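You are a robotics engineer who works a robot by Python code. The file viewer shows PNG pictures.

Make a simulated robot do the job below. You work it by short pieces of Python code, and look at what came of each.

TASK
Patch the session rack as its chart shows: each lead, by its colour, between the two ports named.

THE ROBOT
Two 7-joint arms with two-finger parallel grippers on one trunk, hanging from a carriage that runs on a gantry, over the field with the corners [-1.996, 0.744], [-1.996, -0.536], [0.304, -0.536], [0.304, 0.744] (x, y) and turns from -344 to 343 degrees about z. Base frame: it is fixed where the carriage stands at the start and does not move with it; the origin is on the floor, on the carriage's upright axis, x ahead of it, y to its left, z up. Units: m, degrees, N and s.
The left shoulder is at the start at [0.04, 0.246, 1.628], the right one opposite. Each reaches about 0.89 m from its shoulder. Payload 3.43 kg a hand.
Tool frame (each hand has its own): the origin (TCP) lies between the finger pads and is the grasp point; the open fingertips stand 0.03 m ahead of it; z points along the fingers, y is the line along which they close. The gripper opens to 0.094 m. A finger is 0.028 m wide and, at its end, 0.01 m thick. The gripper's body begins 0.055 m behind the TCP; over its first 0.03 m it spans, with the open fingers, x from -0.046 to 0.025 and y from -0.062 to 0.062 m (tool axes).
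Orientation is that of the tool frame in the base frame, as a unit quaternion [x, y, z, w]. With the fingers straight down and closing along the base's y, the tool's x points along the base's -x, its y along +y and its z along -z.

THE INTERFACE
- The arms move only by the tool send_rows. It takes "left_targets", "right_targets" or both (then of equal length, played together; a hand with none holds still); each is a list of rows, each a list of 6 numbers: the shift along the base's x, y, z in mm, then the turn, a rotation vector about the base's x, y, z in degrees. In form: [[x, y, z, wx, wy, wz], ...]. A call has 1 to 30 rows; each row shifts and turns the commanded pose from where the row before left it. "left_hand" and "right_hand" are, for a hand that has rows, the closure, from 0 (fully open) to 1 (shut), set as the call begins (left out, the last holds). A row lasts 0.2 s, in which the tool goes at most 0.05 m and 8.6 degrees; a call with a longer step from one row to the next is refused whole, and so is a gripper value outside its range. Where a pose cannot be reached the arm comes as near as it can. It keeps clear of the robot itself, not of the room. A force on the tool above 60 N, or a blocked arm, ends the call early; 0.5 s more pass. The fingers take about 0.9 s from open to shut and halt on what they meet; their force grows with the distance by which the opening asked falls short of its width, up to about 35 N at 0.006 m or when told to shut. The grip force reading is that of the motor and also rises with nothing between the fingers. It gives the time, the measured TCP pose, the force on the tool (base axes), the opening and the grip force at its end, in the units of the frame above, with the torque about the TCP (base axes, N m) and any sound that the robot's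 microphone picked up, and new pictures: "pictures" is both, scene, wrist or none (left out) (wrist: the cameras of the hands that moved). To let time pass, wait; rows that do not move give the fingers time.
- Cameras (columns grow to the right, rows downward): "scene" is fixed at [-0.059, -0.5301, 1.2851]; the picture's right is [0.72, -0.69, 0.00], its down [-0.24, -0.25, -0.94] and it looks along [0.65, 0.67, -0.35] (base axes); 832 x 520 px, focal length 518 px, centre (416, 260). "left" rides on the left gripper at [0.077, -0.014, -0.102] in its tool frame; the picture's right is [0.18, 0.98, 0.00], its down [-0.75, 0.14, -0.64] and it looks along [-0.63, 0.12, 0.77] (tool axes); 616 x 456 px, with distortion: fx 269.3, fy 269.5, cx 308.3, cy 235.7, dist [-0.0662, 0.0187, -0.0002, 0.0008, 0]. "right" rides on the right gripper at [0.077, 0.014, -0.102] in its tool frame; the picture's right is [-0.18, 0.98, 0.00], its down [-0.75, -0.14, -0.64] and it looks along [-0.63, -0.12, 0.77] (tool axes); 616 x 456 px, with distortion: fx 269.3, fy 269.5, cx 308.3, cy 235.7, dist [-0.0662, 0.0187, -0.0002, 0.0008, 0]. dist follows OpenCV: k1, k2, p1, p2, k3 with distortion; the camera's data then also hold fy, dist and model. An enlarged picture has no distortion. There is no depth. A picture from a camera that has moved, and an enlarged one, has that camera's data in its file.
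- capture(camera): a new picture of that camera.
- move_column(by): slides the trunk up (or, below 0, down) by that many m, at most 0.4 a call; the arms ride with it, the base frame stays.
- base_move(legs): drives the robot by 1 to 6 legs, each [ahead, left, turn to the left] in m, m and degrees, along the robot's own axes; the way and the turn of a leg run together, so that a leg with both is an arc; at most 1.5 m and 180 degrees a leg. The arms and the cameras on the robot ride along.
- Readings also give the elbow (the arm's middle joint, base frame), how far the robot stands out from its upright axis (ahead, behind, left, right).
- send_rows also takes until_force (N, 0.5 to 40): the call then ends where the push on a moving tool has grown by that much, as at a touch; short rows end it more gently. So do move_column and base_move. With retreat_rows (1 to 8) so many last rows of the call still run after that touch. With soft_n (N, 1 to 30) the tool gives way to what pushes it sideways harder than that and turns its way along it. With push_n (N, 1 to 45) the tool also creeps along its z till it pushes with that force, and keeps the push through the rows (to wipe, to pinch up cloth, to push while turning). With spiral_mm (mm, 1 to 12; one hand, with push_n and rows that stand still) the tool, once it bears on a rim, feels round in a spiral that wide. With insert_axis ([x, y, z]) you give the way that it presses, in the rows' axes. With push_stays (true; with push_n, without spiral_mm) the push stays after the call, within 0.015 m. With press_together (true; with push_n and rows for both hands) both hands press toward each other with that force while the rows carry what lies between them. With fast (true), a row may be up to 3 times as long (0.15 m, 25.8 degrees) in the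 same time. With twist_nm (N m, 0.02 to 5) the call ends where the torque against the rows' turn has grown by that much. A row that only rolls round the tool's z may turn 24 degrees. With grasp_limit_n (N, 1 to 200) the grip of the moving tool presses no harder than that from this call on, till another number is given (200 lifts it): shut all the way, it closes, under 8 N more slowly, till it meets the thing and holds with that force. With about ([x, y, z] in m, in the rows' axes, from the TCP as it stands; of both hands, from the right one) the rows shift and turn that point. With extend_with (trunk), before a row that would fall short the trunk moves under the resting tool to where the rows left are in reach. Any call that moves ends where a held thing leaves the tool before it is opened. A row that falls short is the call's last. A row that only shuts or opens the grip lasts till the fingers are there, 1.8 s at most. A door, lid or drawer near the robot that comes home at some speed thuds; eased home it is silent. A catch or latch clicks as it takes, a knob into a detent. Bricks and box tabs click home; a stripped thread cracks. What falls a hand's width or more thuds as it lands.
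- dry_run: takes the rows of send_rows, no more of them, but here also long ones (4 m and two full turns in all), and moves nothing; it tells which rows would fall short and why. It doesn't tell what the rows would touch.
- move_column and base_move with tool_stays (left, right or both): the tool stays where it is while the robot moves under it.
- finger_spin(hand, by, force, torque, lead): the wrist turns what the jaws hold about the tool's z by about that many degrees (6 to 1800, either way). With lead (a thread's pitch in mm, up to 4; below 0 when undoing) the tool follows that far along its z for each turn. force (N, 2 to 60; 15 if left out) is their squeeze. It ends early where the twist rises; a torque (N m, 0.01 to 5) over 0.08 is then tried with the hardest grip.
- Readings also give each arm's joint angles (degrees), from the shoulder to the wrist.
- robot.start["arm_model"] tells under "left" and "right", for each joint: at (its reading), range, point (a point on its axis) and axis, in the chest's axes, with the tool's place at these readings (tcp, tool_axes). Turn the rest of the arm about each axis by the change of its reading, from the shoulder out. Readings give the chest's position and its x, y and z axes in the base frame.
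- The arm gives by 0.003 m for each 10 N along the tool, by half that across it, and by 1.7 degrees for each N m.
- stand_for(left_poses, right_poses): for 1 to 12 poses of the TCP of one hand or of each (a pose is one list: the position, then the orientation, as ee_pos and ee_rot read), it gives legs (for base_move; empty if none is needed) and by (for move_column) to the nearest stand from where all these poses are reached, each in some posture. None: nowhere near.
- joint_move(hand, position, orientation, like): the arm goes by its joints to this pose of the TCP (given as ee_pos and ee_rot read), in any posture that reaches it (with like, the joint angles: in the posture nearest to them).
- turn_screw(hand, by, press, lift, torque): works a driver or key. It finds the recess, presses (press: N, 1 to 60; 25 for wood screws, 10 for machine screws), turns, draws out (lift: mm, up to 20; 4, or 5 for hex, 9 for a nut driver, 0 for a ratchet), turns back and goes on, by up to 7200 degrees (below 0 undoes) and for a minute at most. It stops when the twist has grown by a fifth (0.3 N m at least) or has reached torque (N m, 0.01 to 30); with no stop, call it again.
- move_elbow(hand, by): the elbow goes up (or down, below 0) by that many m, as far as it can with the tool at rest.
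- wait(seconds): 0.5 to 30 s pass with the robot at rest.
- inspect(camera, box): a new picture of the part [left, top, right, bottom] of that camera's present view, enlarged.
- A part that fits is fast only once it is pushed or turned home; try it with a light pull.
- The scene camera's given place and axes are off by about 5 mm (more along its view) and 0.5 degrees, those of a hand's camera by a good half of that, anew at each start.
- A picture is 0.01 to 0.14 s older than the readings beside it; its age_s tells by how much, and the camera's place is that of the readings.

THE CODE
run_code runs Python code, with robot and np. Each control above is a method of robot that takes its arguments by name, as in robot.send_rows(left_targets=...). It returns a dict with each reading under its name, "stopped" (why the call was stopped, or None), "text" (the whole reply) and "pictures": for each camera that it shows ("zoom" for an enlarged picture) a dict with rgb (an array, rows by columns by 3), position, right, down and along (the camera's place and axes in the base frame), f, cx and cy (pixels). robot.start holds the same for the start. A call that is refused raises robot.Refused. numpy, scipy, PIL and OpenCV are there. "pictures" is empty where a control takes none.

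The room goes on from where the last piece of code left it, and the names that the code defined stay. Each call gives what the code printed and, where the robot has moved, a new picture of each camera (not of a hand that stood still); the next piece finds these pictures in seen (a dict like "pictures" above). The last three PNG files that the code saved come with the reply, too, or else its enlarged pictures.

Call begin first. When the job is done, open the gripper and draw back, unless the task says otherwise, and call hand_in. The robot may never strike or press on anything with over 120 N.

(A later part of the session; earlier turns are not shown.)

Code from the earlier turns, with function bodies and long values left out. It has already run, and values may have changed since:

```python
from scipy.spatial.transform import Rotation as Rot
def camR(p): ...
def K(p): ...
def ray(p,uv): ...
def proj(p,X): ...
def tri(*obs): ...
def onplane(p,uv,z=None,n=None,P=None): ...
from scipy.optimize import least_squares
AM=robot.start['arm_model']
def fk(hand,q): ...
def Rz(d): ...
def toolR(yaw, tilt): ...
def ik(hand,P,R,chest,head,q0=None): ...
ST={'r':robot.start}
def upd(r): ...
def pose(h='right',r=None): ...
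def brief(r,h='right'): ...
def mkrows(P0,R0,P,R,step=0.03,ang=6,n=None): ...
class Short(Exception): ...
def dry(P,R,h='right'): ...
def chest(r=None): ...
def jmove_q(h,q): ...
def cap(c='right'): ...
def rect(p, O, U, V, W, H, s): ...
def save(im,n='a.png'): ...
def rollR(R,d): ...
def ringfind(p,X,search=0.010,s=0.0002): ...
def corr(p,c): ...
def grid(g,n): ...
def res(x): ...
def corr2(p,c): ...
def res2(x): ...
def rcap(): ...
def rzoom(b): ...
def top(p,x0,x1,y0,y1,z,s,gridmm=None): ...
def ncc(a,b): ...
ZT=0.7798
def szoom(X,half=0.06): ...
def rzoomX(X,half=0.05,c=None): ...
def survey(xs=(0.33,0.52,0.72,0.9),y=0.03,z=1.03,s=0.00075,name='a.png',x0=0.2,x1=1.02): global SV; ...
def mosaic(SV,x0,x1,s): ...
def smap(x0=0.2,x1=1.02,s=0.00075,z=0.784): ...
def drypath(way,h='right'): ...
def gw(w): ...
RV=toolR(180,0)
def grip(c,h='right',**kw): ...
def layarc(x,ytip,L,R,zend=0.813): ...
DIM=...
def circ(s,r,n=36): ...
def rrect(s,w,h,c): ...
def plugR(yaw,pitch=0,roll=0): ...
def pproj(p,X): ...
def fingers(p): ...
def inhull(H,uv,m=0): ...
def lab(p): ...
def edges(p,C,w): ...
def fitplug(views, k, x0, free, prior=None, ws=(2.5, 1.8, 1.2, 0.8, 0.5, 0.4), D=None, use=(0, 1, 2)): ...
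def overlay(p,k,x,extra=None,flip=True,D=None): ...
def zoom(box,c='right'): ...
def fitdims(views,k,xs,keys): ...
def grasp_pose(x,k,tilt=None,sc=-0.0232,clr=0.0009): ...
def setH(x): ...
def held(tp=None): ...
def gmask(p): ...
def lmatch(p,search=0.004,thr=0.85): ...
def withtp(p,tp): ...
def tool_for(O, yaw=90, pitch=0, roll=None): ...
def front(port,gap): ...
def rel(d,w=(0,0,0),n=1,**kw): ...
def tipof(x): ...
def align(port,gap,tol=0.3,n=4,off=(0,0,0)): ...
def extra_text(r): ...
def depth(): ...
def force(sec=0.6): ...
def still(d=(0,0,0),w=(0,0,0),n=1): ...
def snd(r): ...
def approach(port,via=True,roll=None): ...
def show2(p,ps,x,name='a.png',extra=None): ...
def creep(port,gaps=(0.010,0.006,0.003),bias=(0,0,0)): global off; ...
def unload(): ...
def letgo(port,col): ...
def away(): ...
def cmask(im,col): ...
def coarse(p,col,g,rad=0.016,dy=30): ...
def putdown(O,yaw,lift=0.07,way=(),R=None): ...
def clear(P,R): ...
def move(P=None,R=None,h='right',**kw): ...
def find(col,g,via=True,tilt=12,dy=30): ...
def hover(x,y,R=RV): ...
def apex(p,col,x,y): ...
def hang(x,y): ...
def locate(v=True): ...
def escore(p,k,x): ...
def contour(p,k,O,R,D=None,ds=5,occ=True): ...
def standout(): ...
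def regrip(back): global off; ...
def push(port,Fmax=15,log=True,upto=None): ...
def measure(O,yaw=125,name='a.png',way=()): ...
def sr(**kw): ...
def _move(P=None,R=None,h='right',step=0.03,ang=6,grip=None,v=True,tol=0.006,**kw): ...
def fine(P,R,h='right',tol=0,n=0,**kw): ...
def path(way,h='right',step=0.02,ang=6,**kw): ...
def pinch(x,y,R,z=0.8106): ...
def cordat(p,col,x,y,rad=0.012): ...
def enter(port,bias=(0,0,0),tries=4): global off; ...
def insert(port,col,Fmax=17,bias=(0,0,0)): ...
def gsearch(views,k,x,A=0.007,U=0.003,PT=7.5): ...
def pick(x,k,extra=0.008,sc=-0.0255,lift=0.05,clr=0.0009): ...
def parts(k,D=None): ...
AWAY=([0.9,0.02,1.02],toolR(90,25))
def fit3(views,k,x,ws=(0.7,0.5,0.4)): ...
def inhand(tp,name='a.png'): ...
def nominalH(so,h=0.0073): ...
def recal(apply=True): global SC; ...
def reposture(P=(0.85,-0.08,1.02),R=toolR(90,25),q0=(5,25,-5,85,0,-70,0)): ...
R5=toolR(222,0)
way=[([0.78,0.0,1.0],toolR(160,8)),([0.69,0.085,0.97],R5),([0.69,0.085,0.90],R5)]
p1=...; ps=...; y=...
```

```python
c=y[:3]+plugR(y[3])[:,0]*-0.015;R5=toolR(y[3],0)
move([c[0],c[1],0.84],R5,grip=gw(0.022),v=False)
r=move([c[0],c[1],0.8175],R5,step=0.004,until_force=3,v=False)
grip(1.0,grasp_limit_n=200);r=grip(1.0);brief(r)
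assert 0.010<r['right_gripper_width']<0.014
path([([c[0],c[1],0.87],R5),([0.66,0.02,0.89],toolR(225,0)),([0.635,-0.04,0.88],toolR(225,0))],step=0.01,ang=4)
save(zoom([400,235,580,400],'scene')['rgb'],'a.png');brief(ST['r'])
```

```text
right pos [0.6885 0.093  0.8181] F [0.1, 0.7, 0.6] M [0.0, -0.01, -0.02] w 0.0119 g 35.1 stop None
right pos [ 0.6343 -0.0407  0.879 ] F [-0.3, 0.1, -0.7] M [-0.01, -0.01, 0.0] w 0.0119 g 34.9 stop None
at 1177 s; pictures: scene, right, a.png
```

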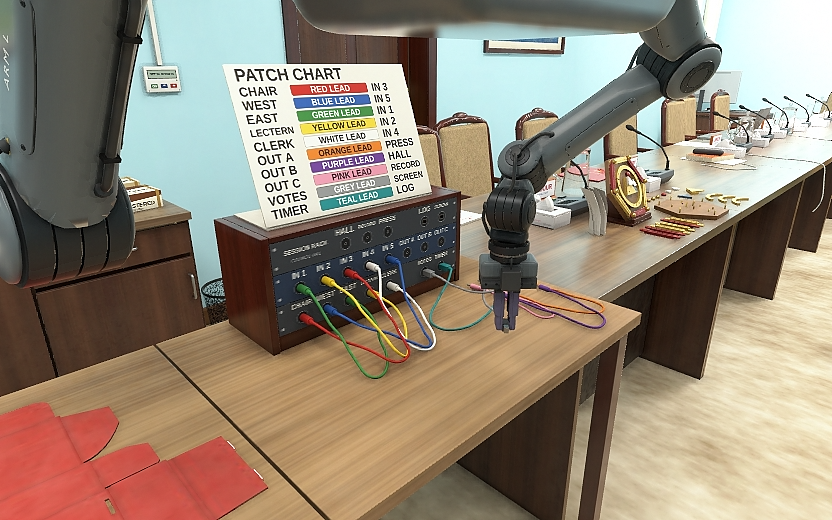

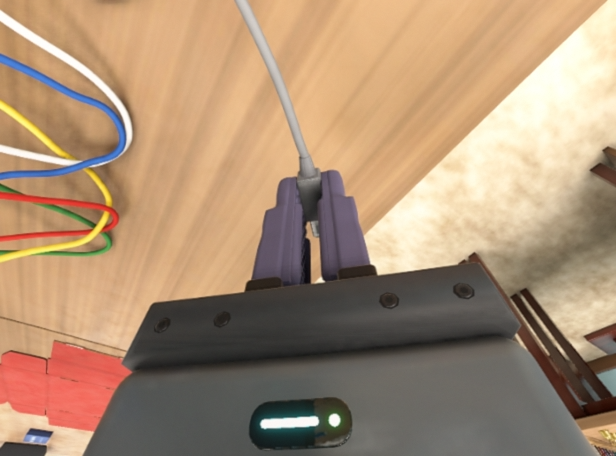

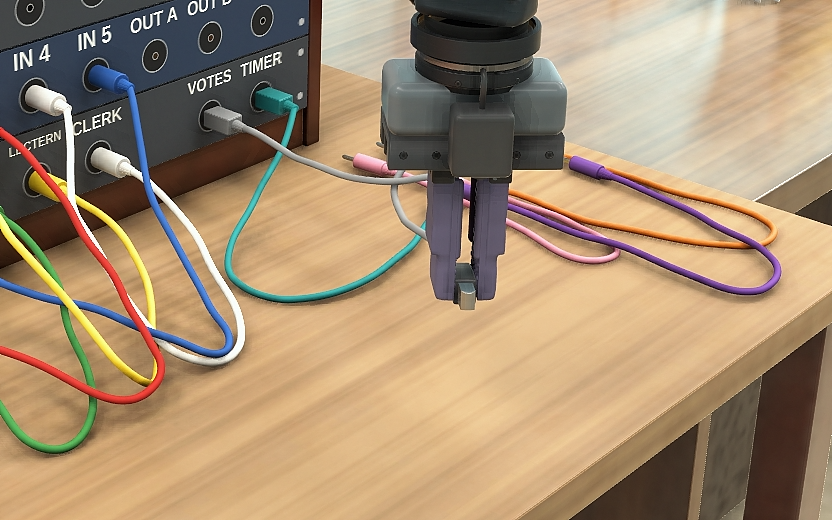

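```python
print(ST['r']['right_joint angles'],extra_text(ST['r']))
way=[([0.67,0.0,1.0],toolR(240,0)),([0.68,0.01,1.02],toolR(300,0)),([0.69,0.0,1.0],toolR(350,0))]
if drypath(way+[([0.67,-0.06,0.82],toolR(350,0))]):
    path(way,step=0.012,ang=5)
    save(zoom([400,170,600,380],'scene')['rgb'],'a.png');print(ST['r']['right_joint angles'])
```

```text
[4.1, 63.3, -57.0, 108.1, -46.0, -40.3, -29.5] right joints allow a turn about the tool's z of: [320.0, -150.0]
9 every row is in reach
[16.0, 78.7, -54.1, 120.6, -61.5, -28.0, -141.1]
at 1185 s; pictures: scene, right, a.png
```

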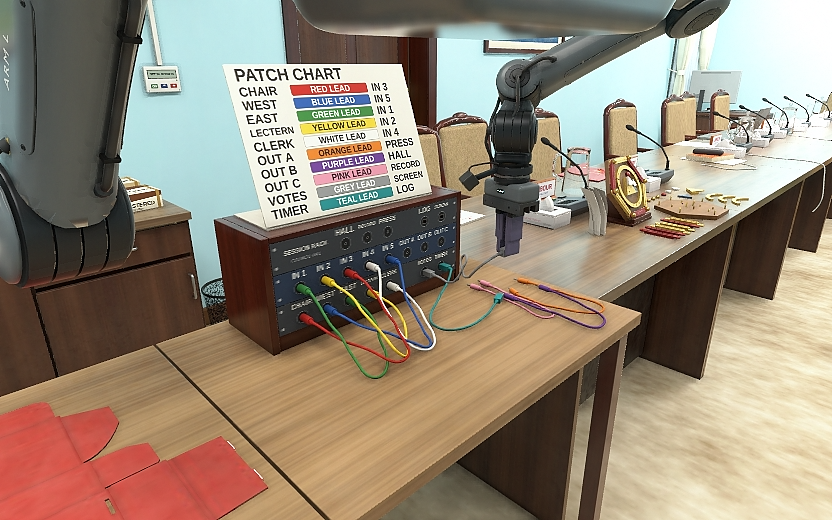

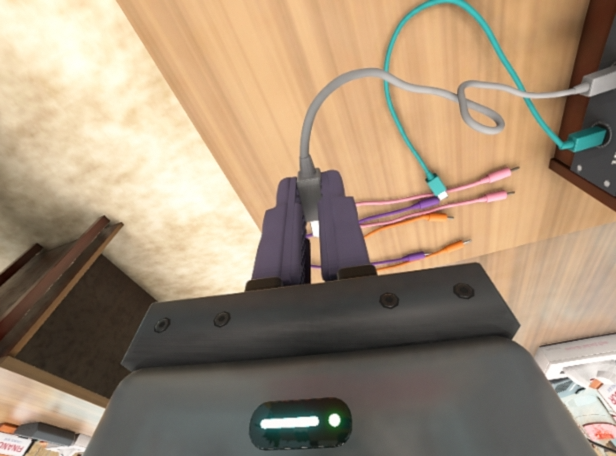

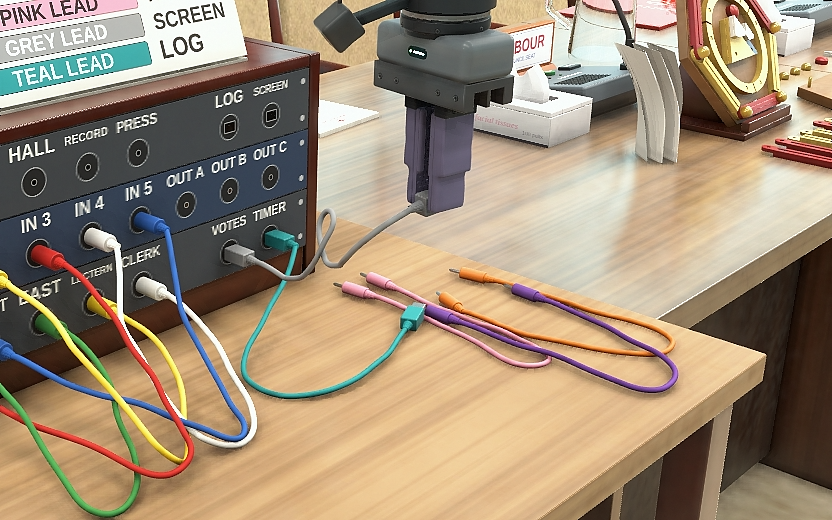

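```python
Rb=toolR(350,0);ax=plugR(350)[:,0];Rr=Rot.from_rotvec(ax*55,degrees=True).as_matrix()@Rb
tipc=np.array([0.665,-0.03,ZT+0.0135]);Pt=tipc-Rr@np.array([0,0,0.03])
way=[([0.675,-0.03,0.92],Rb),(Pt+[0,0,0.07],Rr),(Pt+[0,0,0.012],Rr)]
if drypath(way+[(Pt,Rr),(Pt-Rr[:,2]*0.05+[0,0,0.03],Rr)]):
    path(way,step=0.012,ang=4)
    r=move(Pt+[0,0,0.0015],Rr,step=0.003,until_force=3)
    grip(gw(0.0165));move(ST['C'][0]-Rr[:,2]*0.02,Rr,step=0.003,v=False);move(ST['C'][0]-Rr[:,2]*0.02+[0,0,0.08],Rr,v=False)
    save(zoom([400,235,580,400],'scene')['rgb'],'a.png')
```

```text
6 right hand would fall short: row 3, 4, 5, 6 (row 3: joint 3, 7 at its end (1 is at the shoulder); short by 0.024 m and 29.0 degrees; another posture of the arm reaches the last pose; with extend_with the robot looks for a place from which the rows are in reach)
at 1185 s; pictures: scene
```

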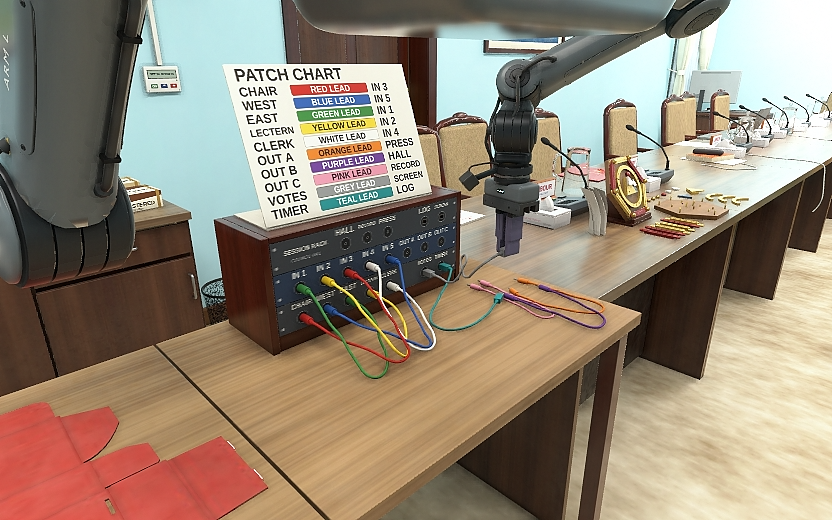

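```python
def rolled(yw,ro,xy):
    Rb=toolR(yw,0);Rr=Rot.from_rotvec(plugR(yw)[:,0]*ro,degrees=True).as_matrix()@Rb
    Pt=np.array([xy[0],xy[1],ZT+0.0135])-Rr@np.array([0,0,0.03]);return Pt,Rr,[([xy[0],xy[1],0.92],Rb),(Pt+[0,0,0.07],Rr),(Pt+[0,0,0.012],Rr)]
for yw,ro in ((325,52),(300,52),(280,52),(300,-52)):
    Pt,Rr,way=rolled(yw,ro,(0.68,-0.05));print(yw,ro,end=' ');drypath(way+[(Pt,Rr),(Pt-Rr[:,2]*0.05+[0,0,0.03],Rr)])
```

```text
325 52 6 right hand would fall short: row 3, 4, 5, 6 (row 3: joint 3, 7 at its end (1 is at the shoulder); short by 0.012 m and 14.0 degrees; another posture of the arm reaches the last pose; with extend_with the robot looks for a place from which the rows are in reach)
300 52 7 every row is in reach
280 52 8 every row is in reach
300 -52 7 every row is in reach
at 1185 s; pictures: scene
```

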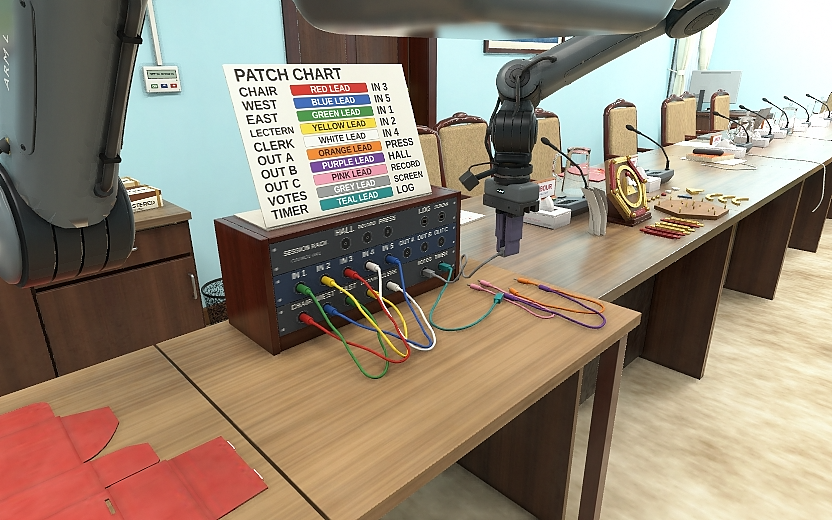

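```python
Pt,Rr,way=rolled(300,52,(0.68,-0.05))
path(way,step=0.012,ang=4)
r=move(Pt+[0,0,0.0015],Rr,step=0.003,until_force=3)
grip(gw(0.0165));move(ST['C'][0]-Rr[:,2]*0.02,Rr,step=0.003,v=False);move(ST['C'][0]-Rr[:,2]*0.02+[0,0,0.08],Rr,v=False)
move([0.66,-0.05,0.95],toolR(270,0),v=False);move([0.68,-0.05,0.95],toolR(190,0),v=False);move([0.69,-0.03,0.93],toolR(120,0),v=False,grip=gw(0.028))
save(zoom([400,235,580,400],'scene')['rgb'],'a.png')
```

```text
right pos [ 0.6586 -0.0619  0.815 ] F [-0.5, -1.1, 0.1] M [-0.04, -0.02, -0.04] w 0.0119 g 35.1 stop None
at 1207 s; pictures: scene, right, a.png
```

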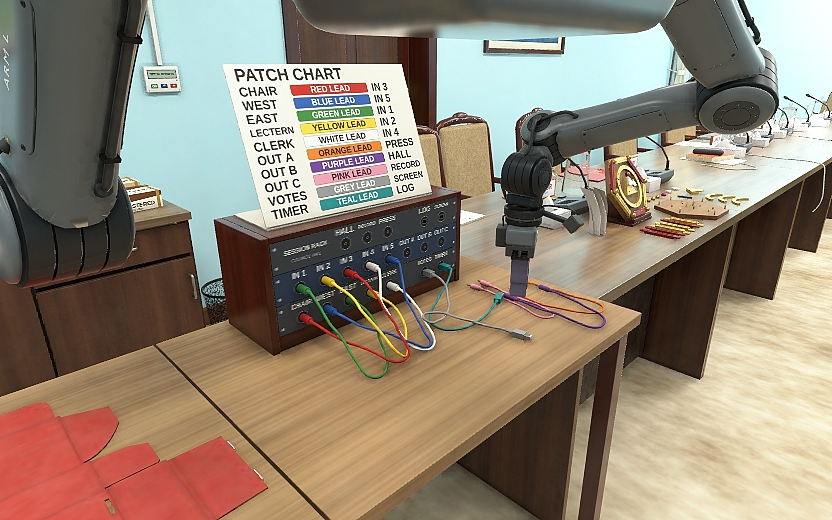

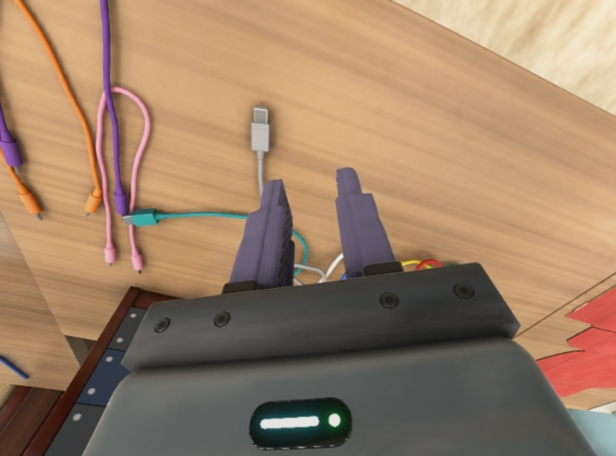

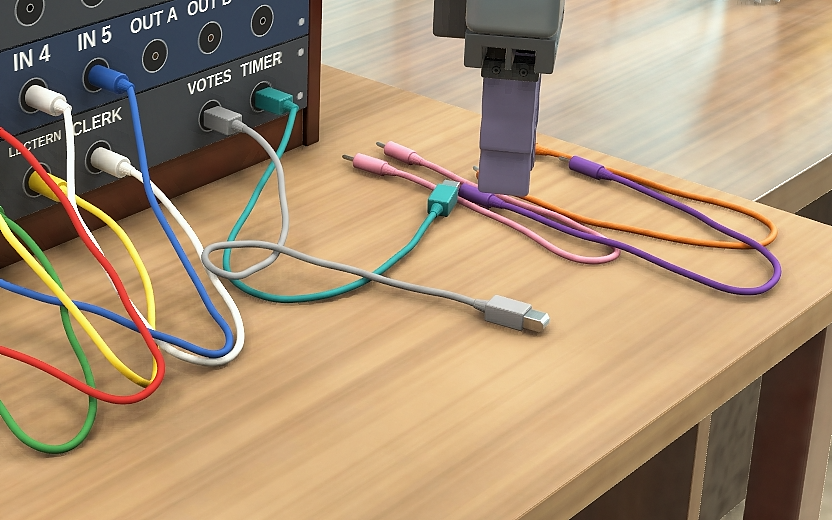

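```python
way=[([0.8,-0.07,0.96],RV),([0.89,-0.105,0.95],RV),([0.89,-0.105,0.811],RV),([0.9,0.0,1.0],RV),([0.915,0.09,1.13],RV),([0.6,0.05,1.13],RV),([0.29,0.17,1.11],RV),([0.29,0.06,1.0],RV),([0.29,-0.08,0.815],RV)]
if drypath(way):
    move(*way[0],v=False);p=hover(0.89,-0.103)
```

```text
24 every row is in reach
at 1212 s; pictures: scene, right, a.png
```

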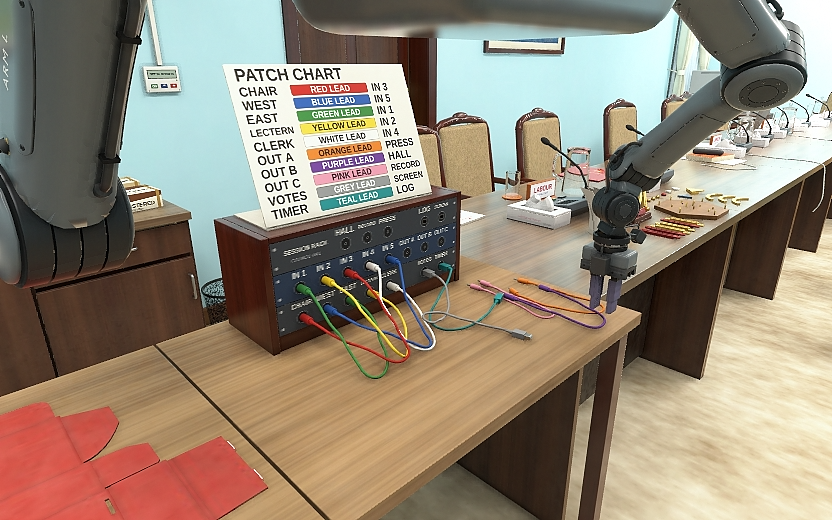

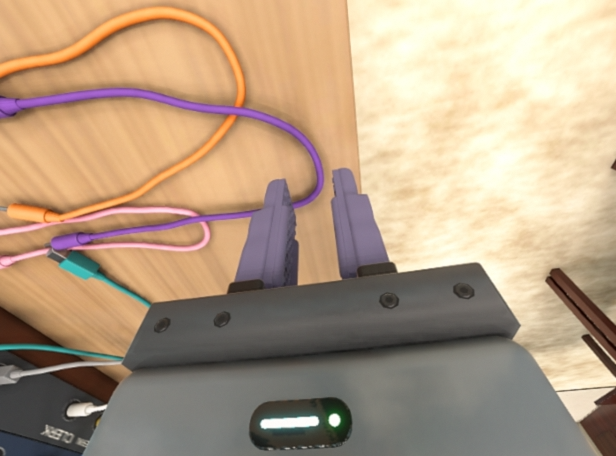

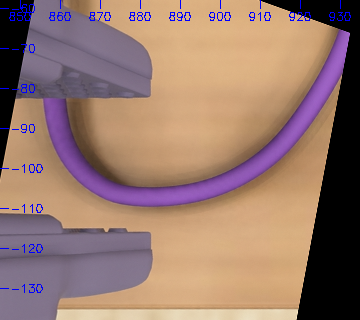

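```python
pinch(0.888,-0.104,RV)
path([([0.89,-0.095,0.87],RV),([0.9,-0.03,0.98],RV),([0.912,0.05,1.05],RV),([0.912,0.05,1.13],RV),([0.85,0.02,1.13],RV),([0.55,0.02,1.13],RV),([0.33,0.06,1.13],RV),([0.285,0.18,1.10],RV)],step=0.018)
upd(robot.wait(seconds=2));brief(ST['r']);hang(0.285,0.18)
```

```text
right pos [ 0.8869 -0.1028  0.8113] F [0.2, 0.4, 0.0] M [0.01, 0.01, 0.01] w 0.0042 g 22.2 stop None
clock: 1226.4
left_ee_pos: [-0.0837, 0.446, 1.2647]
left_ee_rot: [0.669, -0.512, -0.428, -0.327]
left_contact_force: [0.0, -1.0, -0.5]
left_moment: [0.02, -0.02, -0.03]
left_gripper_width: 0.094
left_grasp_force: 0.0
left_joint angles: [24.0, 7.1, 7.3, 97.4, 9.5, -57.1, -1.8]
left_elbow: [0.0097, -0.0372, 1.1823]
right_ee_pos: [0.4939, 0.0299, 1.131]
right_ee_rot: [1.0, -0.002, -0.001, 0.0]
right_contact_force: [0.6, 0.2, -1.0]
right_moment: [0.01, 0.0, 0.0]
right_gripper_width: 0.0042
right_grasp_force: 21.9
right_joint angles: [-66.0, 146.9, 42.7, 140.1, -52.6, -10.5, 93.5]
right_elbow: [0.7204, 0.0547, 1.5733]
right hand out of reach, approached as far as the arm can: row 18 (row 18: joint 1, 2 at its end (1 is at the shoulder); short by 0.01 m and 0.0 degrees)
right joints allow a turn about the tool's z of: [80.0, -260.0]
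trunk travel left (down, up): [-0.628, 0.153]
robot x, y, heading: [0.3004, -0.2512, 88.5]
stands out: [0.734, 0.094, 0.463, 0.494]
chest position: [0.2975, -0.2494, 1.4743]
chest axes: [[0.0263, 0.9997, 0.0], [-0.9997, 0.0263, 0.0], [0.0, 0.0, 1.0]]
Traceback (most recent call last):
  File "code100", line 3, in <module>
    path([([0.89,-0.095,0.87],RV),([0.9,-0.03,0.98],RV),([0.912,0.05,1.05],RV),([0.912,0.05,1.13],RV),([0.85,0.02,1.13],RV),([0.55,0.02,1.13],RV),([0.33,0.06,1.13],RV),([0.285,0.18,1.10],RV)],step=0.018)
    ~~~~^^^^^^^^^^^^^^^^^^^^^^^^^^^^^^^^^^^^^^^^^^^^^^^^^^^^^^^^^^^^^^^^^^^^^^^^^^^^^^^^^^^^^^^^^^^^^^^^^^^^^^^^^^^^^^^^^^^^^^^^^^^^^^^^^^^^^^^^^^^^^^^^^^^^^^^^^^^^^^^^^^^^^^^^^^^^^^^^^^^^^^^^^^^^^^^^^^^
  File "code56", line 37, in path
    print(r['text']);raise Short()
                     ^^^^^^^^^^^^^
Short
at 1226 s; pictures: scene, right
```

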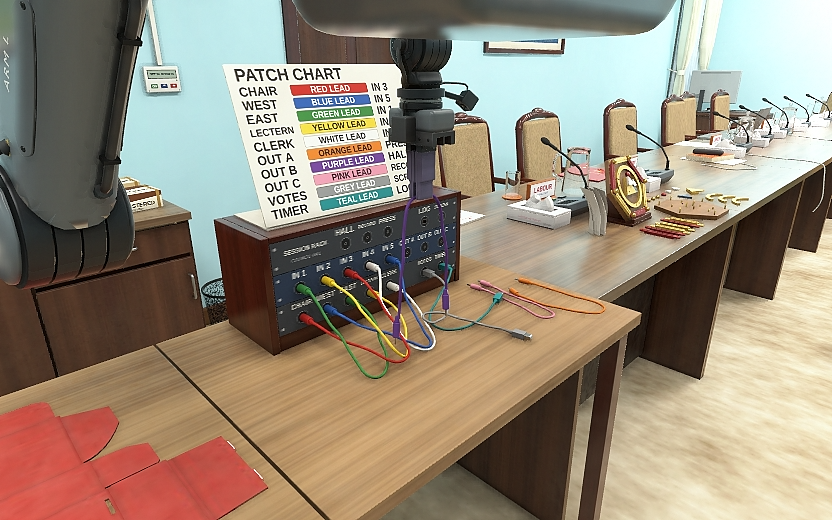

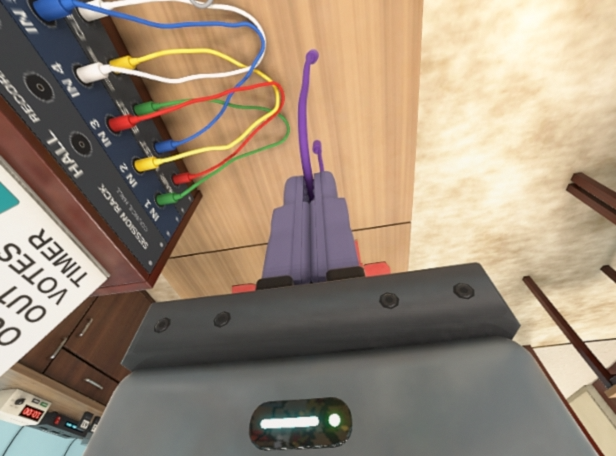

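```python
r=upd(robot.move_column(by=0.08,tool_stays='right'));brief(r);print(r['right_joint angles'],r['right_elbow'],extra_text(r))
r=upd(robot.move_elbow(hand='right',by=-0.15));brief(r);print(r['right_joint angles'],r['right_elbow'],extra_text(r));ST['C']=pose()
way=[([0.36,0.06,1.12],RV),([0.285,0.18,1.10],RV)]
way2=[([0.285,0.18,1.065],RV),([0.285,0.165,1.045],RV),([0.285,0.12,1.03],RV),([0.285,0.06,1.0],RV),([0.285,0.0,0.955],RV),([0.285,-0.05,0.89],RV),([0.285,-0.075,0.813],RV)]
drypath(way+way2)
```

```text
right pos [0.4939 0.0298 1.1315] F [-0.6, 0.5, 0.1] M [0.0, 0.0, -0.02] w 0.0042 g 21.5 stop None
[-66.5, 146.8, 42.7, 139.8, -52.6, -10.8, 93.3] [0.7173, 0.0586, 1.568] right hand out of reach, approached as far as the arm can: row 1
right pos [0.4943 0.0297 1.1335] F [0.4, -0.2, 0.3] M [-0.03, 0.0, -0.01] w 0.0042 g 21.4 stop None
[-66.5, 146.8, 42.7, 139.9, -52.6, -10.8, 93.3] [0.7173, 0.0586, 1.568] right hand out of reach, approached as far as the arm can: row 1
11 right hand would fall short: row 1, 2, 3, 4, 5, 6, 7, 8, 9, 10, 11 (row 1: joint 1, 2 at its end (1 is at the shoulder); short by 0.068 m and 0.0 degrees; another posture of the arm reaches the last pose; with extend_with the robot looks for a place from which the rows are in reach)
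at 1232 s; pictures: scene, left
```

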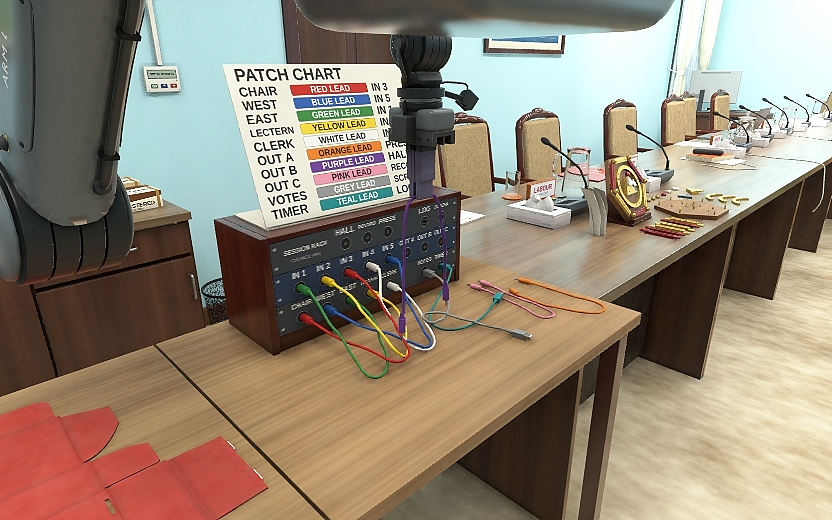

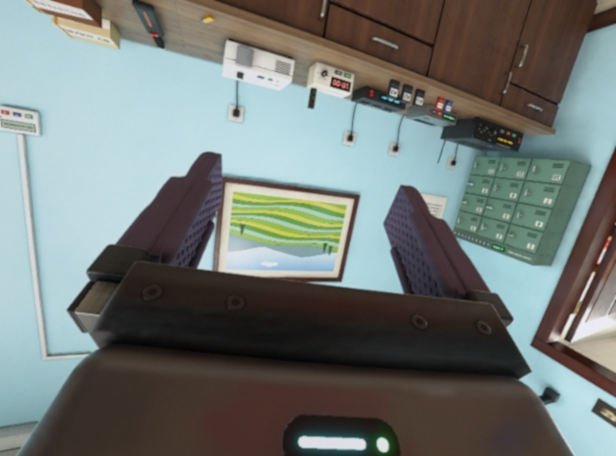

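```python
if drypath([([0.65,0.02,1.13],RV)]):
    path([([0.65,0.02,1.13],RV)],step=0.015);print(ST['r']['right_joint angles'],ST['r']['right_elbow'])
    r=upd(robot.move_elbow(hand='right',by=-0.2));brief(r);print(r['right_joint angles'],r['right_elbow'],extra_text(r),chest()[0]);ST['C']=pose()
    way=[([0.55,0.03,1.125],RV),([0.45,0.04,1.12],RV),([0.36,0.06,1.12],RV),([0.285,0.18,1.10],RV)]
    drypath(way+way2)
```

```text
2 every row is in reach
[-44.1, 114.2, 14.4, 138.2, -54.9, -10.5, 55.3] [0.853, -0.1007, 1.5612]
right pos [0.6511 0.0195 1.1299] F [0.0, -0.5, -0.1] M [0.01, 0.02, -0.01] w 0.0042 g 21.4 stop None
[-64.8, 102.3, 42.2, 137.5, -69.9, -13.0, 53.4] [0.8729, -0.1324, 1.4968] right hand out of reach, approached as far as the arm can: row 1 [ 0.2975 -0.25    1.4791]
14 right hand would fall short: row 3, 4, 5, 6, 7, 8, 9, 10, 11, 12, 13, 14 (row 3: joint 1, 2 at its end (1 is at the shoulder); short by 0.004 m and 0.0 degrees; another posture of the arm reaches the last pose; with extend_with the robot looks for a place from which the rows are in reach)
at 1240 s; pictures: scene, right
```

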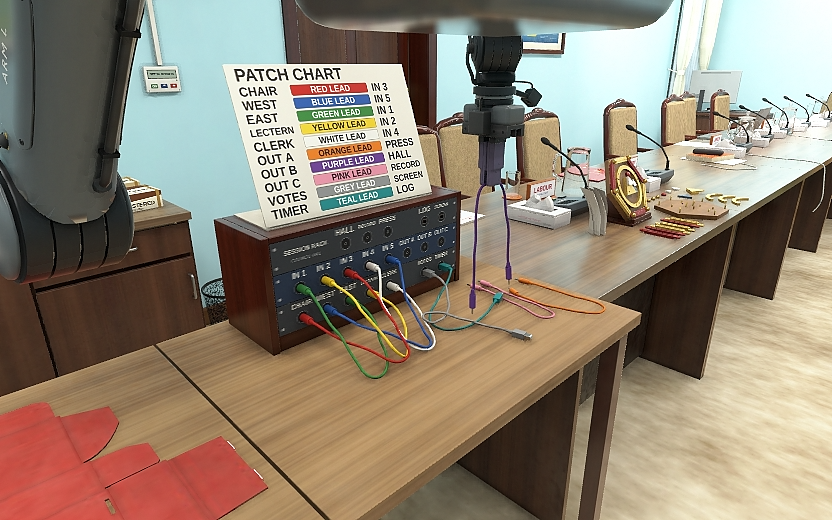

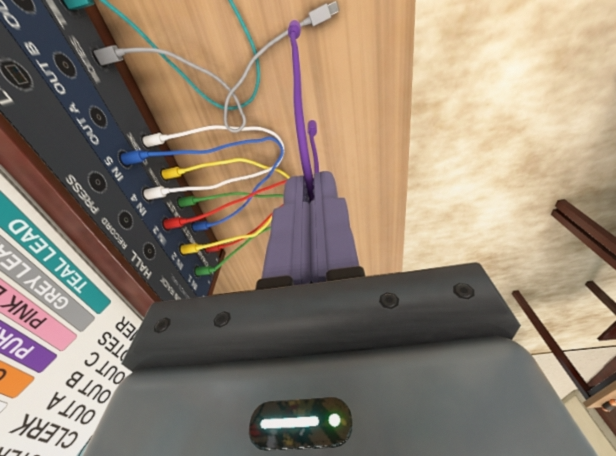

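```python
r=upd(robot.move_column(by=0.13));ST['C']=pose();print(pose()[0],chest()[0])
if drypath([([0.66,0.02,1.13],RV)]):
    path([([0.66,0.02,1.13],RV)],step=0.015);print(ST['r']['right_joint angles'],ST['r']['right_elbow'])
    way=[([0.55,0.03,1.125],RV),([0.45,0.04,1.12],RV),([0.36,0.06,1.12],RV),([0.285,0.18,1.10],RV)]
    drypath(way+way2)
```

```text
[0.6517 0.0185 1.2602] [ 0.2954 -0.2504  1.6078]
2 right hand would fall short: row 2 (row 2: joint 1 at its end (1 is at the shoulder); short by 0.021 m and 0.0 degrees; another posture of the arm reaches the last pose; with extend_with the robot looks for a place from which the rows are in reach)
at 1246 s; pictures: scene, right, left
```

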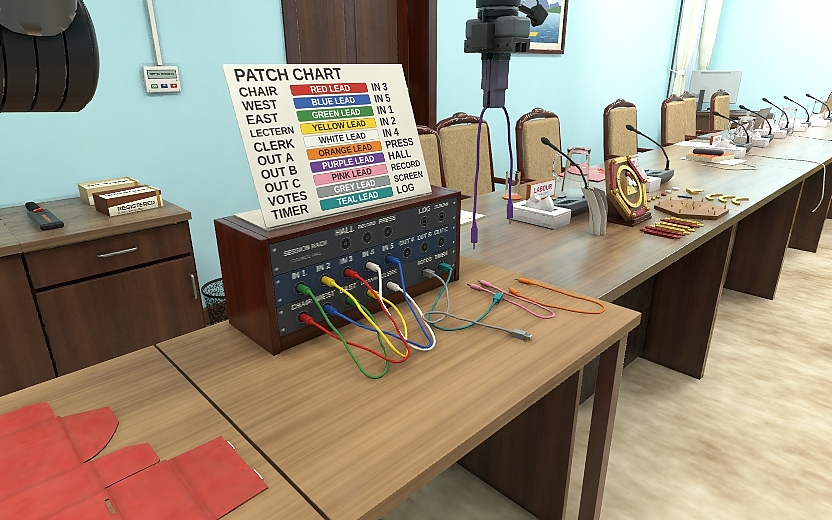

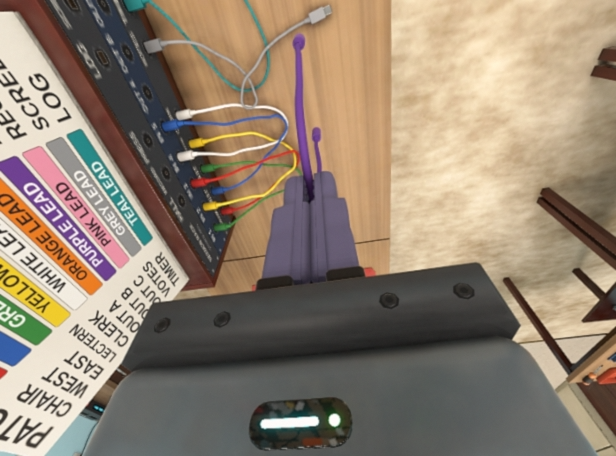

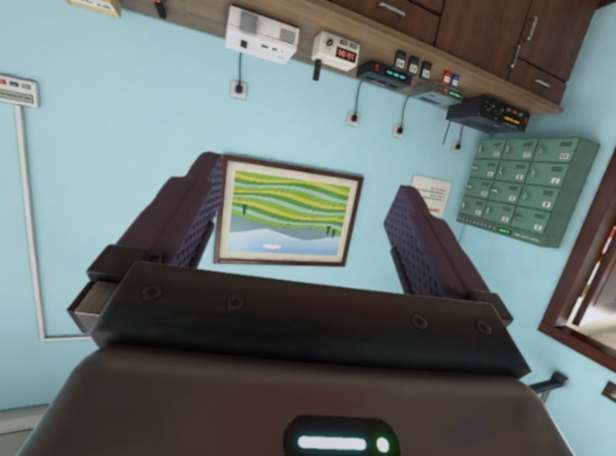

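```python
def ik2(P,R,pref,wt):
    c,Rc=chest();m=AM['right'];lo,hi=np.array(m['range']).T
    def f(q):
        p,r,_=fk('right',q);return np.r_[(Rc@p+c-P)*1000,Rot.from_matrix(Rc@r@R.T).as_rotvec()*300,(q-pref)*wt]
    s=least_squares(f,np.clip(pref,lo+3,hi-3),bounds=(lo+2,hi-2));return s.x,np.linalg.norm(s.fun[:6])
def jpath(q1):
    c,Rc=chest();q0=np.array(ST['r']['right_joint angles']);return np.array([Rc@fk('right',q0+(q1-q0)*t)[0]+c for t in np.linspace(0,1,9)])
Pj=np.array([0.68,0.0,1.17])
q,e=ik2(Pj,RV,np.array([25,65,-70,125,-35,-35,30.]),0.01);print(q.round(0),e);print(jpath(q).round(3))
```

```text
[ 32.  82. -66. 127. -65. -25.  36.] 0.001426914657426204
[[ 0.651  0.019  1.26 ]
 [ 0.678  0.015  1.255]
 [ 0.697  0.009  1.248]
 [ 0.709  0.003  1.237]
 [ 0.712 -0.002  1.225]
 [ 0.709 -0.005  1.21 ]
 [ 0.701 -0.006  1.196]
 [ 0.69  -0.004  1.182]
 [ 0.68  -0.     1.17 ]]
at 1246 s; pictures: none, as the robot has not moved
```

```python
r=upd(robot.joint_move(hand='right',position=list(map(float,Pj)),orientation=list(Rot.from_matrix(RV).as_quat()),like=list(q)));ST['C']=pose();brief(r);print(r['right_joint angles'])
upd(robot.wait(seconds=2))
r=upd(robot.move_column(by=-0.04));ST['C']=pose()
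way=[([0.55,0.03,1.125],RV),([0.45,0.04,1.12],RV),([0.36,0.06,1.12],RV),([0.285,0.18,1.10],RV)]
if drypath(way+way2):
    path(way,step=0.016);upd(robot.wait(seconds=2));hang(0.285,0.18);print(ST['r']['right_joint angles'])
```

```text
Traceback (most recent call last):
  File "code105", line 2, in <module>
    r=upd(robot.joint_move(hand='right',position=list(map(float,Pj)),orientation=list(Rot.from_matrix(RV).as_quat()),like=list(q)));ST['C']=pose();brief(r);print(r['right_joint angles'])
          ~~~~~~~~~~~~~~~~^^^^^^^^^^^^^^^^^^^^^^^^^^^^^^^^^^^^^^^^^^^^^^^^^^^^^^^^^^^^^^^^^^^^^^^^^^^^^^^^^^^^^^^^^^^^^^^^^^^^^^^^
Refused: it found no way there; nothing moved
at 1248 s; pictures: scene
```

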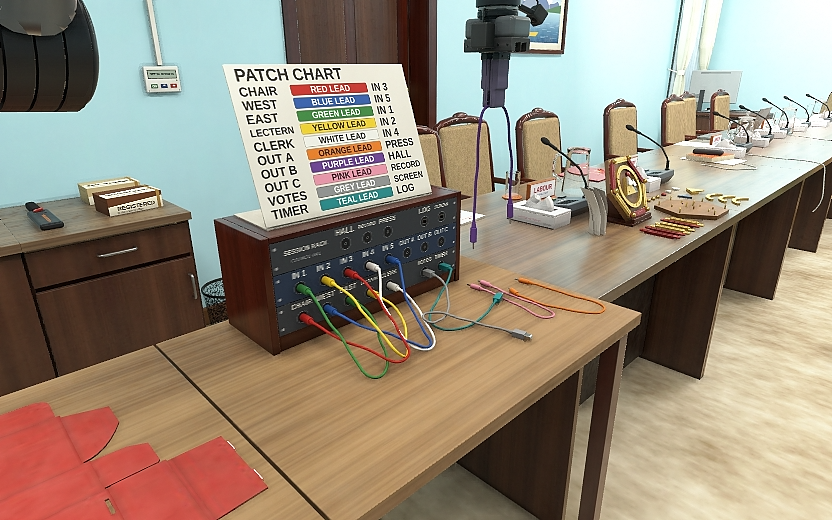

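```python
for P in ([0.85,0.02,1.26],[0.85,0.05,1.2],[0.75,0.12,1.24],[0.9,0.1,1.22]):print(P,end=' ');drypath([(P,RV)])
```

```text
[0.85, 0.02, 1.26] 2 every row is in reach
[0.85, 0.05, 1.2] 3 every row is in reach
[0.75, 0.12, 1.24] 2 every row is in reach
[0.9, 0.1, 1.22] 3 every row is in reach
at 1248 s; pictures: scene
```

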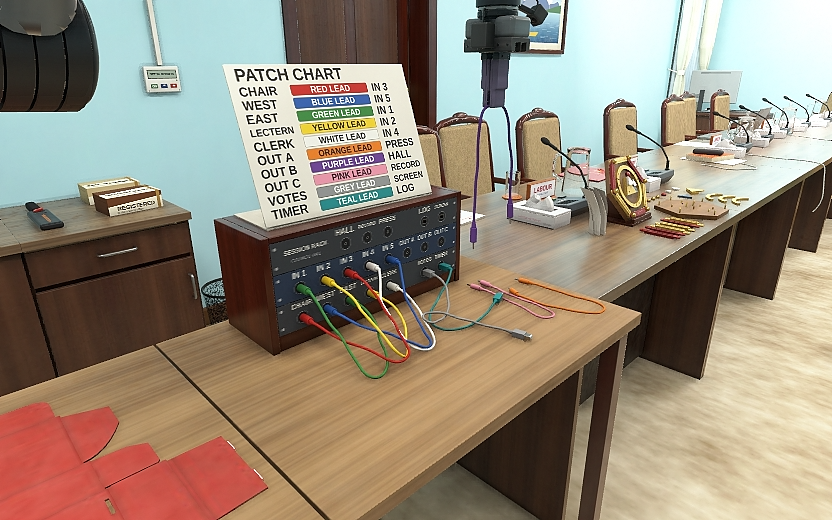

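```python
path([([0.88,0.05,1.2],RV),([0.88,0.05,1.14],RV)],step=0.016);print(ST['r']['right_joint angles'],ST['r']['right_elbow'])
way=[([0.7,0.05,1.135],RV),([0.55,0.05,1.13],RV),([0.45,0.05,1.125],RV),([0.36,0.07,1.12],RV),([0.285,0.18,1.10],RV)]
ok=drypath(way+way2[:3])
if not ok:
    Pj=np.array([0.82,0.03,1.15]);q,e=ik2(Pj,RV,np.array([25,55,-70,110,-35,-35,30.]),0.01);print(q.round(0),e);print(jpath(q).round(3))
```

```text
[-60.8, 102.7, 12.2, 94.4, -40.5, 2.6, 12.7] [0.8761, -0.1397, 1.6227]
12 right hand would fall short: row 2, 3, 4, 5, 6, 7, 8, 9, 10, 11, 12 (row 2: joint 1 at its end (1 is at the shoulder); short by 0.021 m and 0.0 degrees; another posture of the arm reaches the last pose; with extend_with the robot looks for a place from which the rows are in reach)
[ 30.  88. -66. 105. -55. -11.  12.] 0.0012465156302496026
[[0.88  0.049 1.141]
 [0.893 0.038 1.152]
 [0.899 0.027 1.158]
 [0.897 0.019 1.16 ]
 [0.889 0.013 1.159]
 [0.876 0.011 1.155]
 [0.859 0.014 1.152]
 [0.84  0.02  1.15 ]
 [0.82  0.03  1.15 ]]
at 1253 s; pictures: scene, right
```

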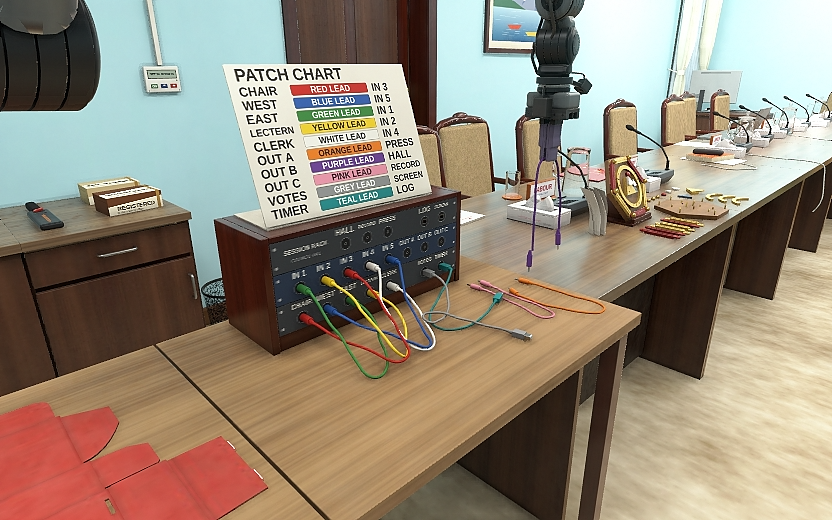

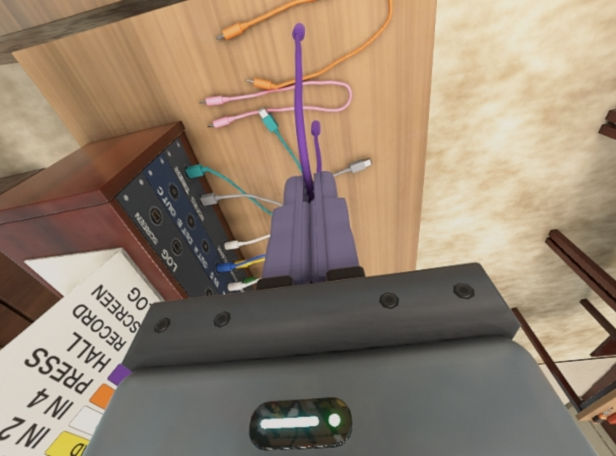

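```python
Pj=np.array([0.84,0.03,1.15]);q,e=ik2(Pj,RV,np.array([25,60,-50,105,-65,-35,20.]),np.array([0.01,0.1,0.01,0.01,0.01,0.01,0.01]));print(q.round(0),e);print(jpath(q)[::2].round(3))
try:
    r=upd(robot.joint_move(hand='right',position=list(map(float,Pj)),orientation=list(Rot.from_matrix(RV).as_quat()),like=list(map(float,q))));ST['C']=pose();brief(r);print(r['right_joint angles'])
    upd(robot.wait(seconds=2));drypath(way+way2[:3])
except robot.Refused as e:print('refused',e)
```

```text
[-21.  63.  12.  98. -82. -27.  -4.] 0.007150291178091619
[[0.88  0.049 1.141]
 [0.899 0.034 1.154]
 [0.896 0.022 1.157]
 [0.875 0.019 1.153]
 [0.84  0.03  1.15 ]]
right pos [0.8415 0.0306 1.1508] F [-0.3, 0.5, 0.0] M [0.0, -0.03, 0.02] w 0.0042 g 21.8 stop None
[-25.4, 73.7, 5.1, 100.1, -71.7, -18.0, 1.1]
12 every row is in reach
at 1261 s; pictures: scene, right
```

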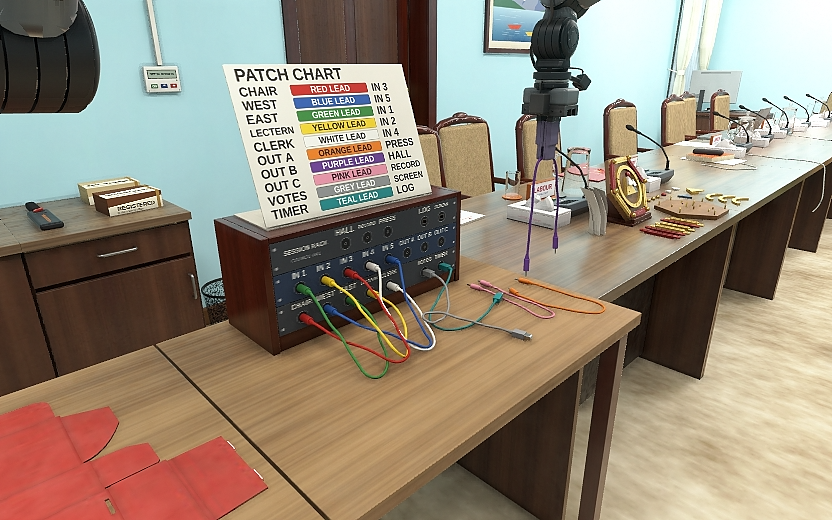

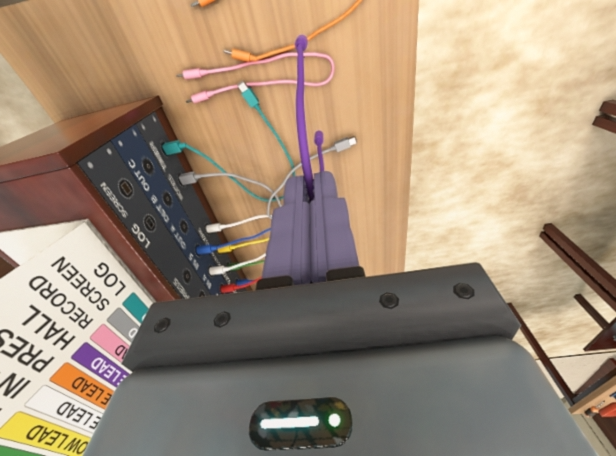

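```python
path(way,step=0.016);print(ST['r']['right_joint angles'])
r=upd(robot.move_column(by=-0.07,tool_stays='right'));ST['C']=pose();brief(r);print(r['right_joint angles'],chest()[0])
upd(robot.wait(seconds=1.5))
if drypath(way2):
    path(way2,step=0.014);grip(gw(0.02));move([0.285,-0.075,0.93],RV,v=False)
    r=upd(robot.move_column(by=-0.03));ST['C']=pose()
    move([0.35,-0.02,1.0],toolR(135,12),v=False);move([0.6,0.02,1.02],toolR(90,25),v=False);print(ST['r']['right_joint angles']);away();save(smap());print(ST['r']['right_joint angles'],chest()[0])
```

```text
[67.8, 2.2, -104.1, 71.0, -68.6, -16.0, 67.4]
right pos [0.2824 0.1796 1.0991] F [-0.8, 0.6, -0.2] M [0.0, 0.02, 0.0] w 0.0042 g 22.2 stop None
[73.8, 4.6, -100.1, 80.4, -75.9, -13.8, 74.3] [ 0.2971 -0.2493  1.539 ]
7 every row is in reach
[45.8, 75.2, -111.0, 129.0, -0.1, -52.2, 94.1]
[43.9, 97.4, -103.8, 100.2, -4.9, -2.5, 87.3] [ 0.2974 -0.2503  1.504 ]
at 1294 s; pictures: scene, right, left, a.png
```

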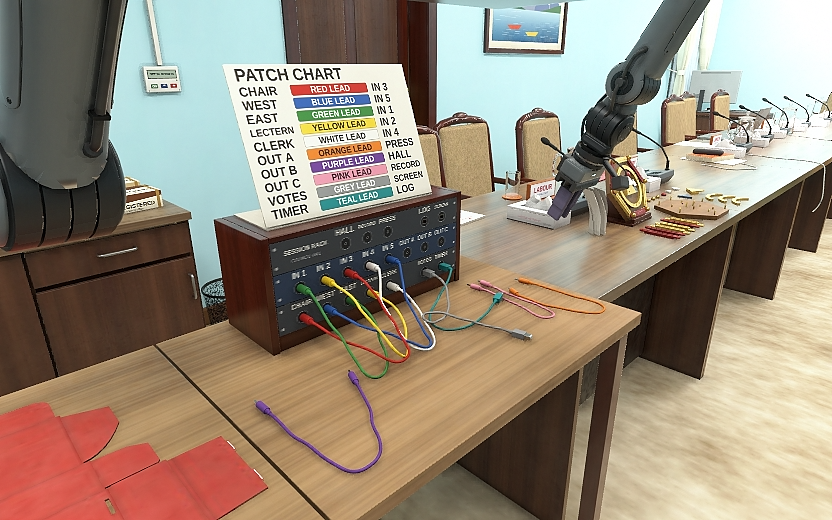

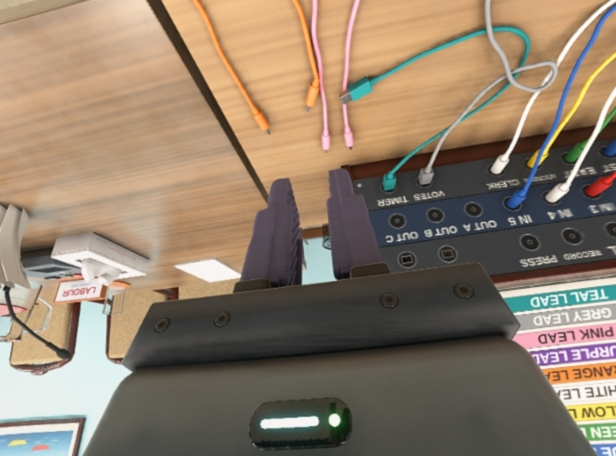

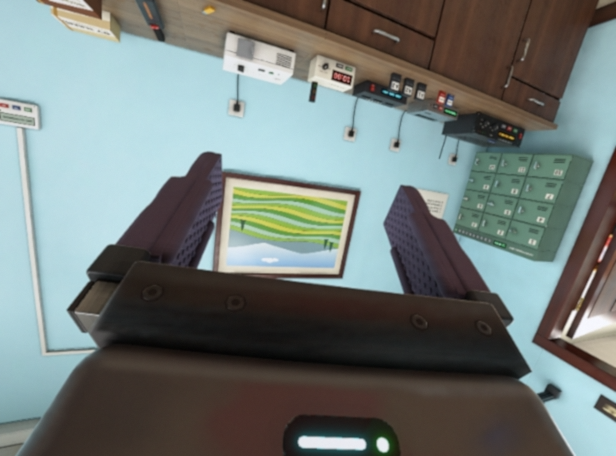

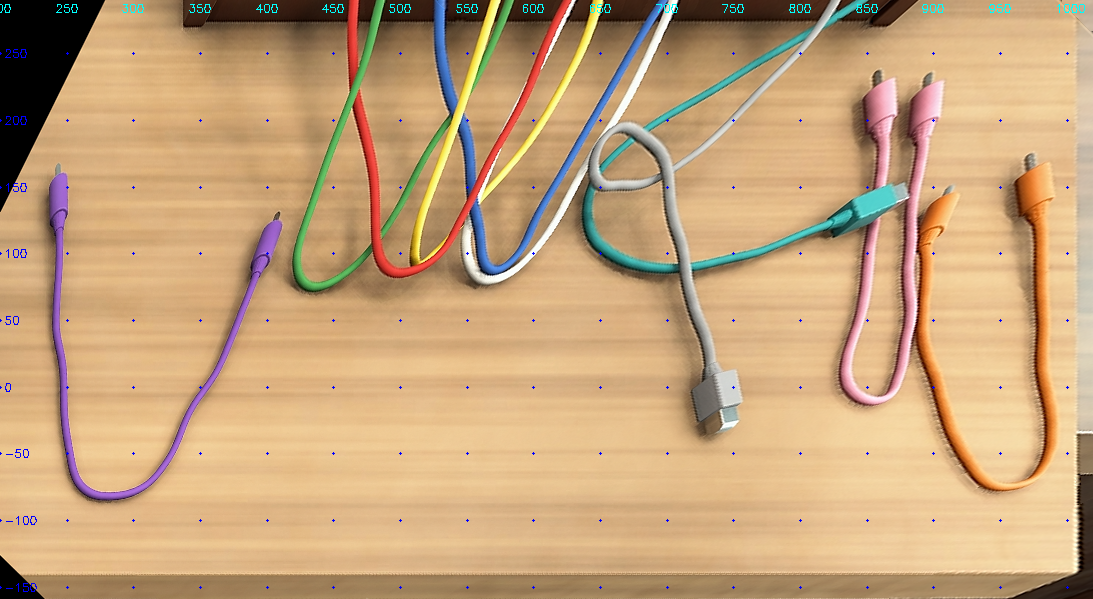

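```python
r=upd(robot.move_column(by=-0.02));ST['C']=pose()
move([0.6,0.04,1.0],toolR(90,30),v=False);move([0.35,0.08,0.99],toolR(90,25),v=False)
xg=find('purple',[0.243,0.148,89]);p1=ST['pf']
move([0.24,0.145,0.87],toolR(88,0),v=False);p2=rzoomX(xg[:3],0.05)
move([0.24,0.14,0.86],toolR(88,40),v=False);p3=rzoomX(xg[:3],0.04)
D,xs=fitdims([p1,p2,p3],'S',[xg]*3,['lb','r','ls'])
save(np.hstack([overlay(p2,'S',xs[1],D=D),overlay(p3,'S',xs[2],D=D)]),'b.png')
DIM['S'].update(r=float(D['r']),lb=float(D['lb']))
x=find('purple',[0.40,0.113,68])
```

```text
purple coarse [ 0.243   0.1515 92.    ] 0.9 fit [ 0.2431  0.1504 90.9158] 0.08
{'r': np.float64(5.98), 'lb': np.float64(26.75), 'rs': 1.75, 'ls': np.float64(13.02)} 0.01792168921657497 [array([ 0.2431,  0.1502,  0.7858, 90.8602,  0.    ,  0.    ]), array([ 0.2433,  0.1502,  0.7858, 90.8355,  0.    ,  0.    ]), array([ 0.2424,  0.1498,  0.7858, 90.9646,  0.    ,  0.    ])]
purple coarse [ 0.402   0.1165 71.    ] 0.9 fit [ 0.4021  0.1154 70.2417] 0.0
at 1308 s; pictures: scene, right, left, b.png, a.png
```

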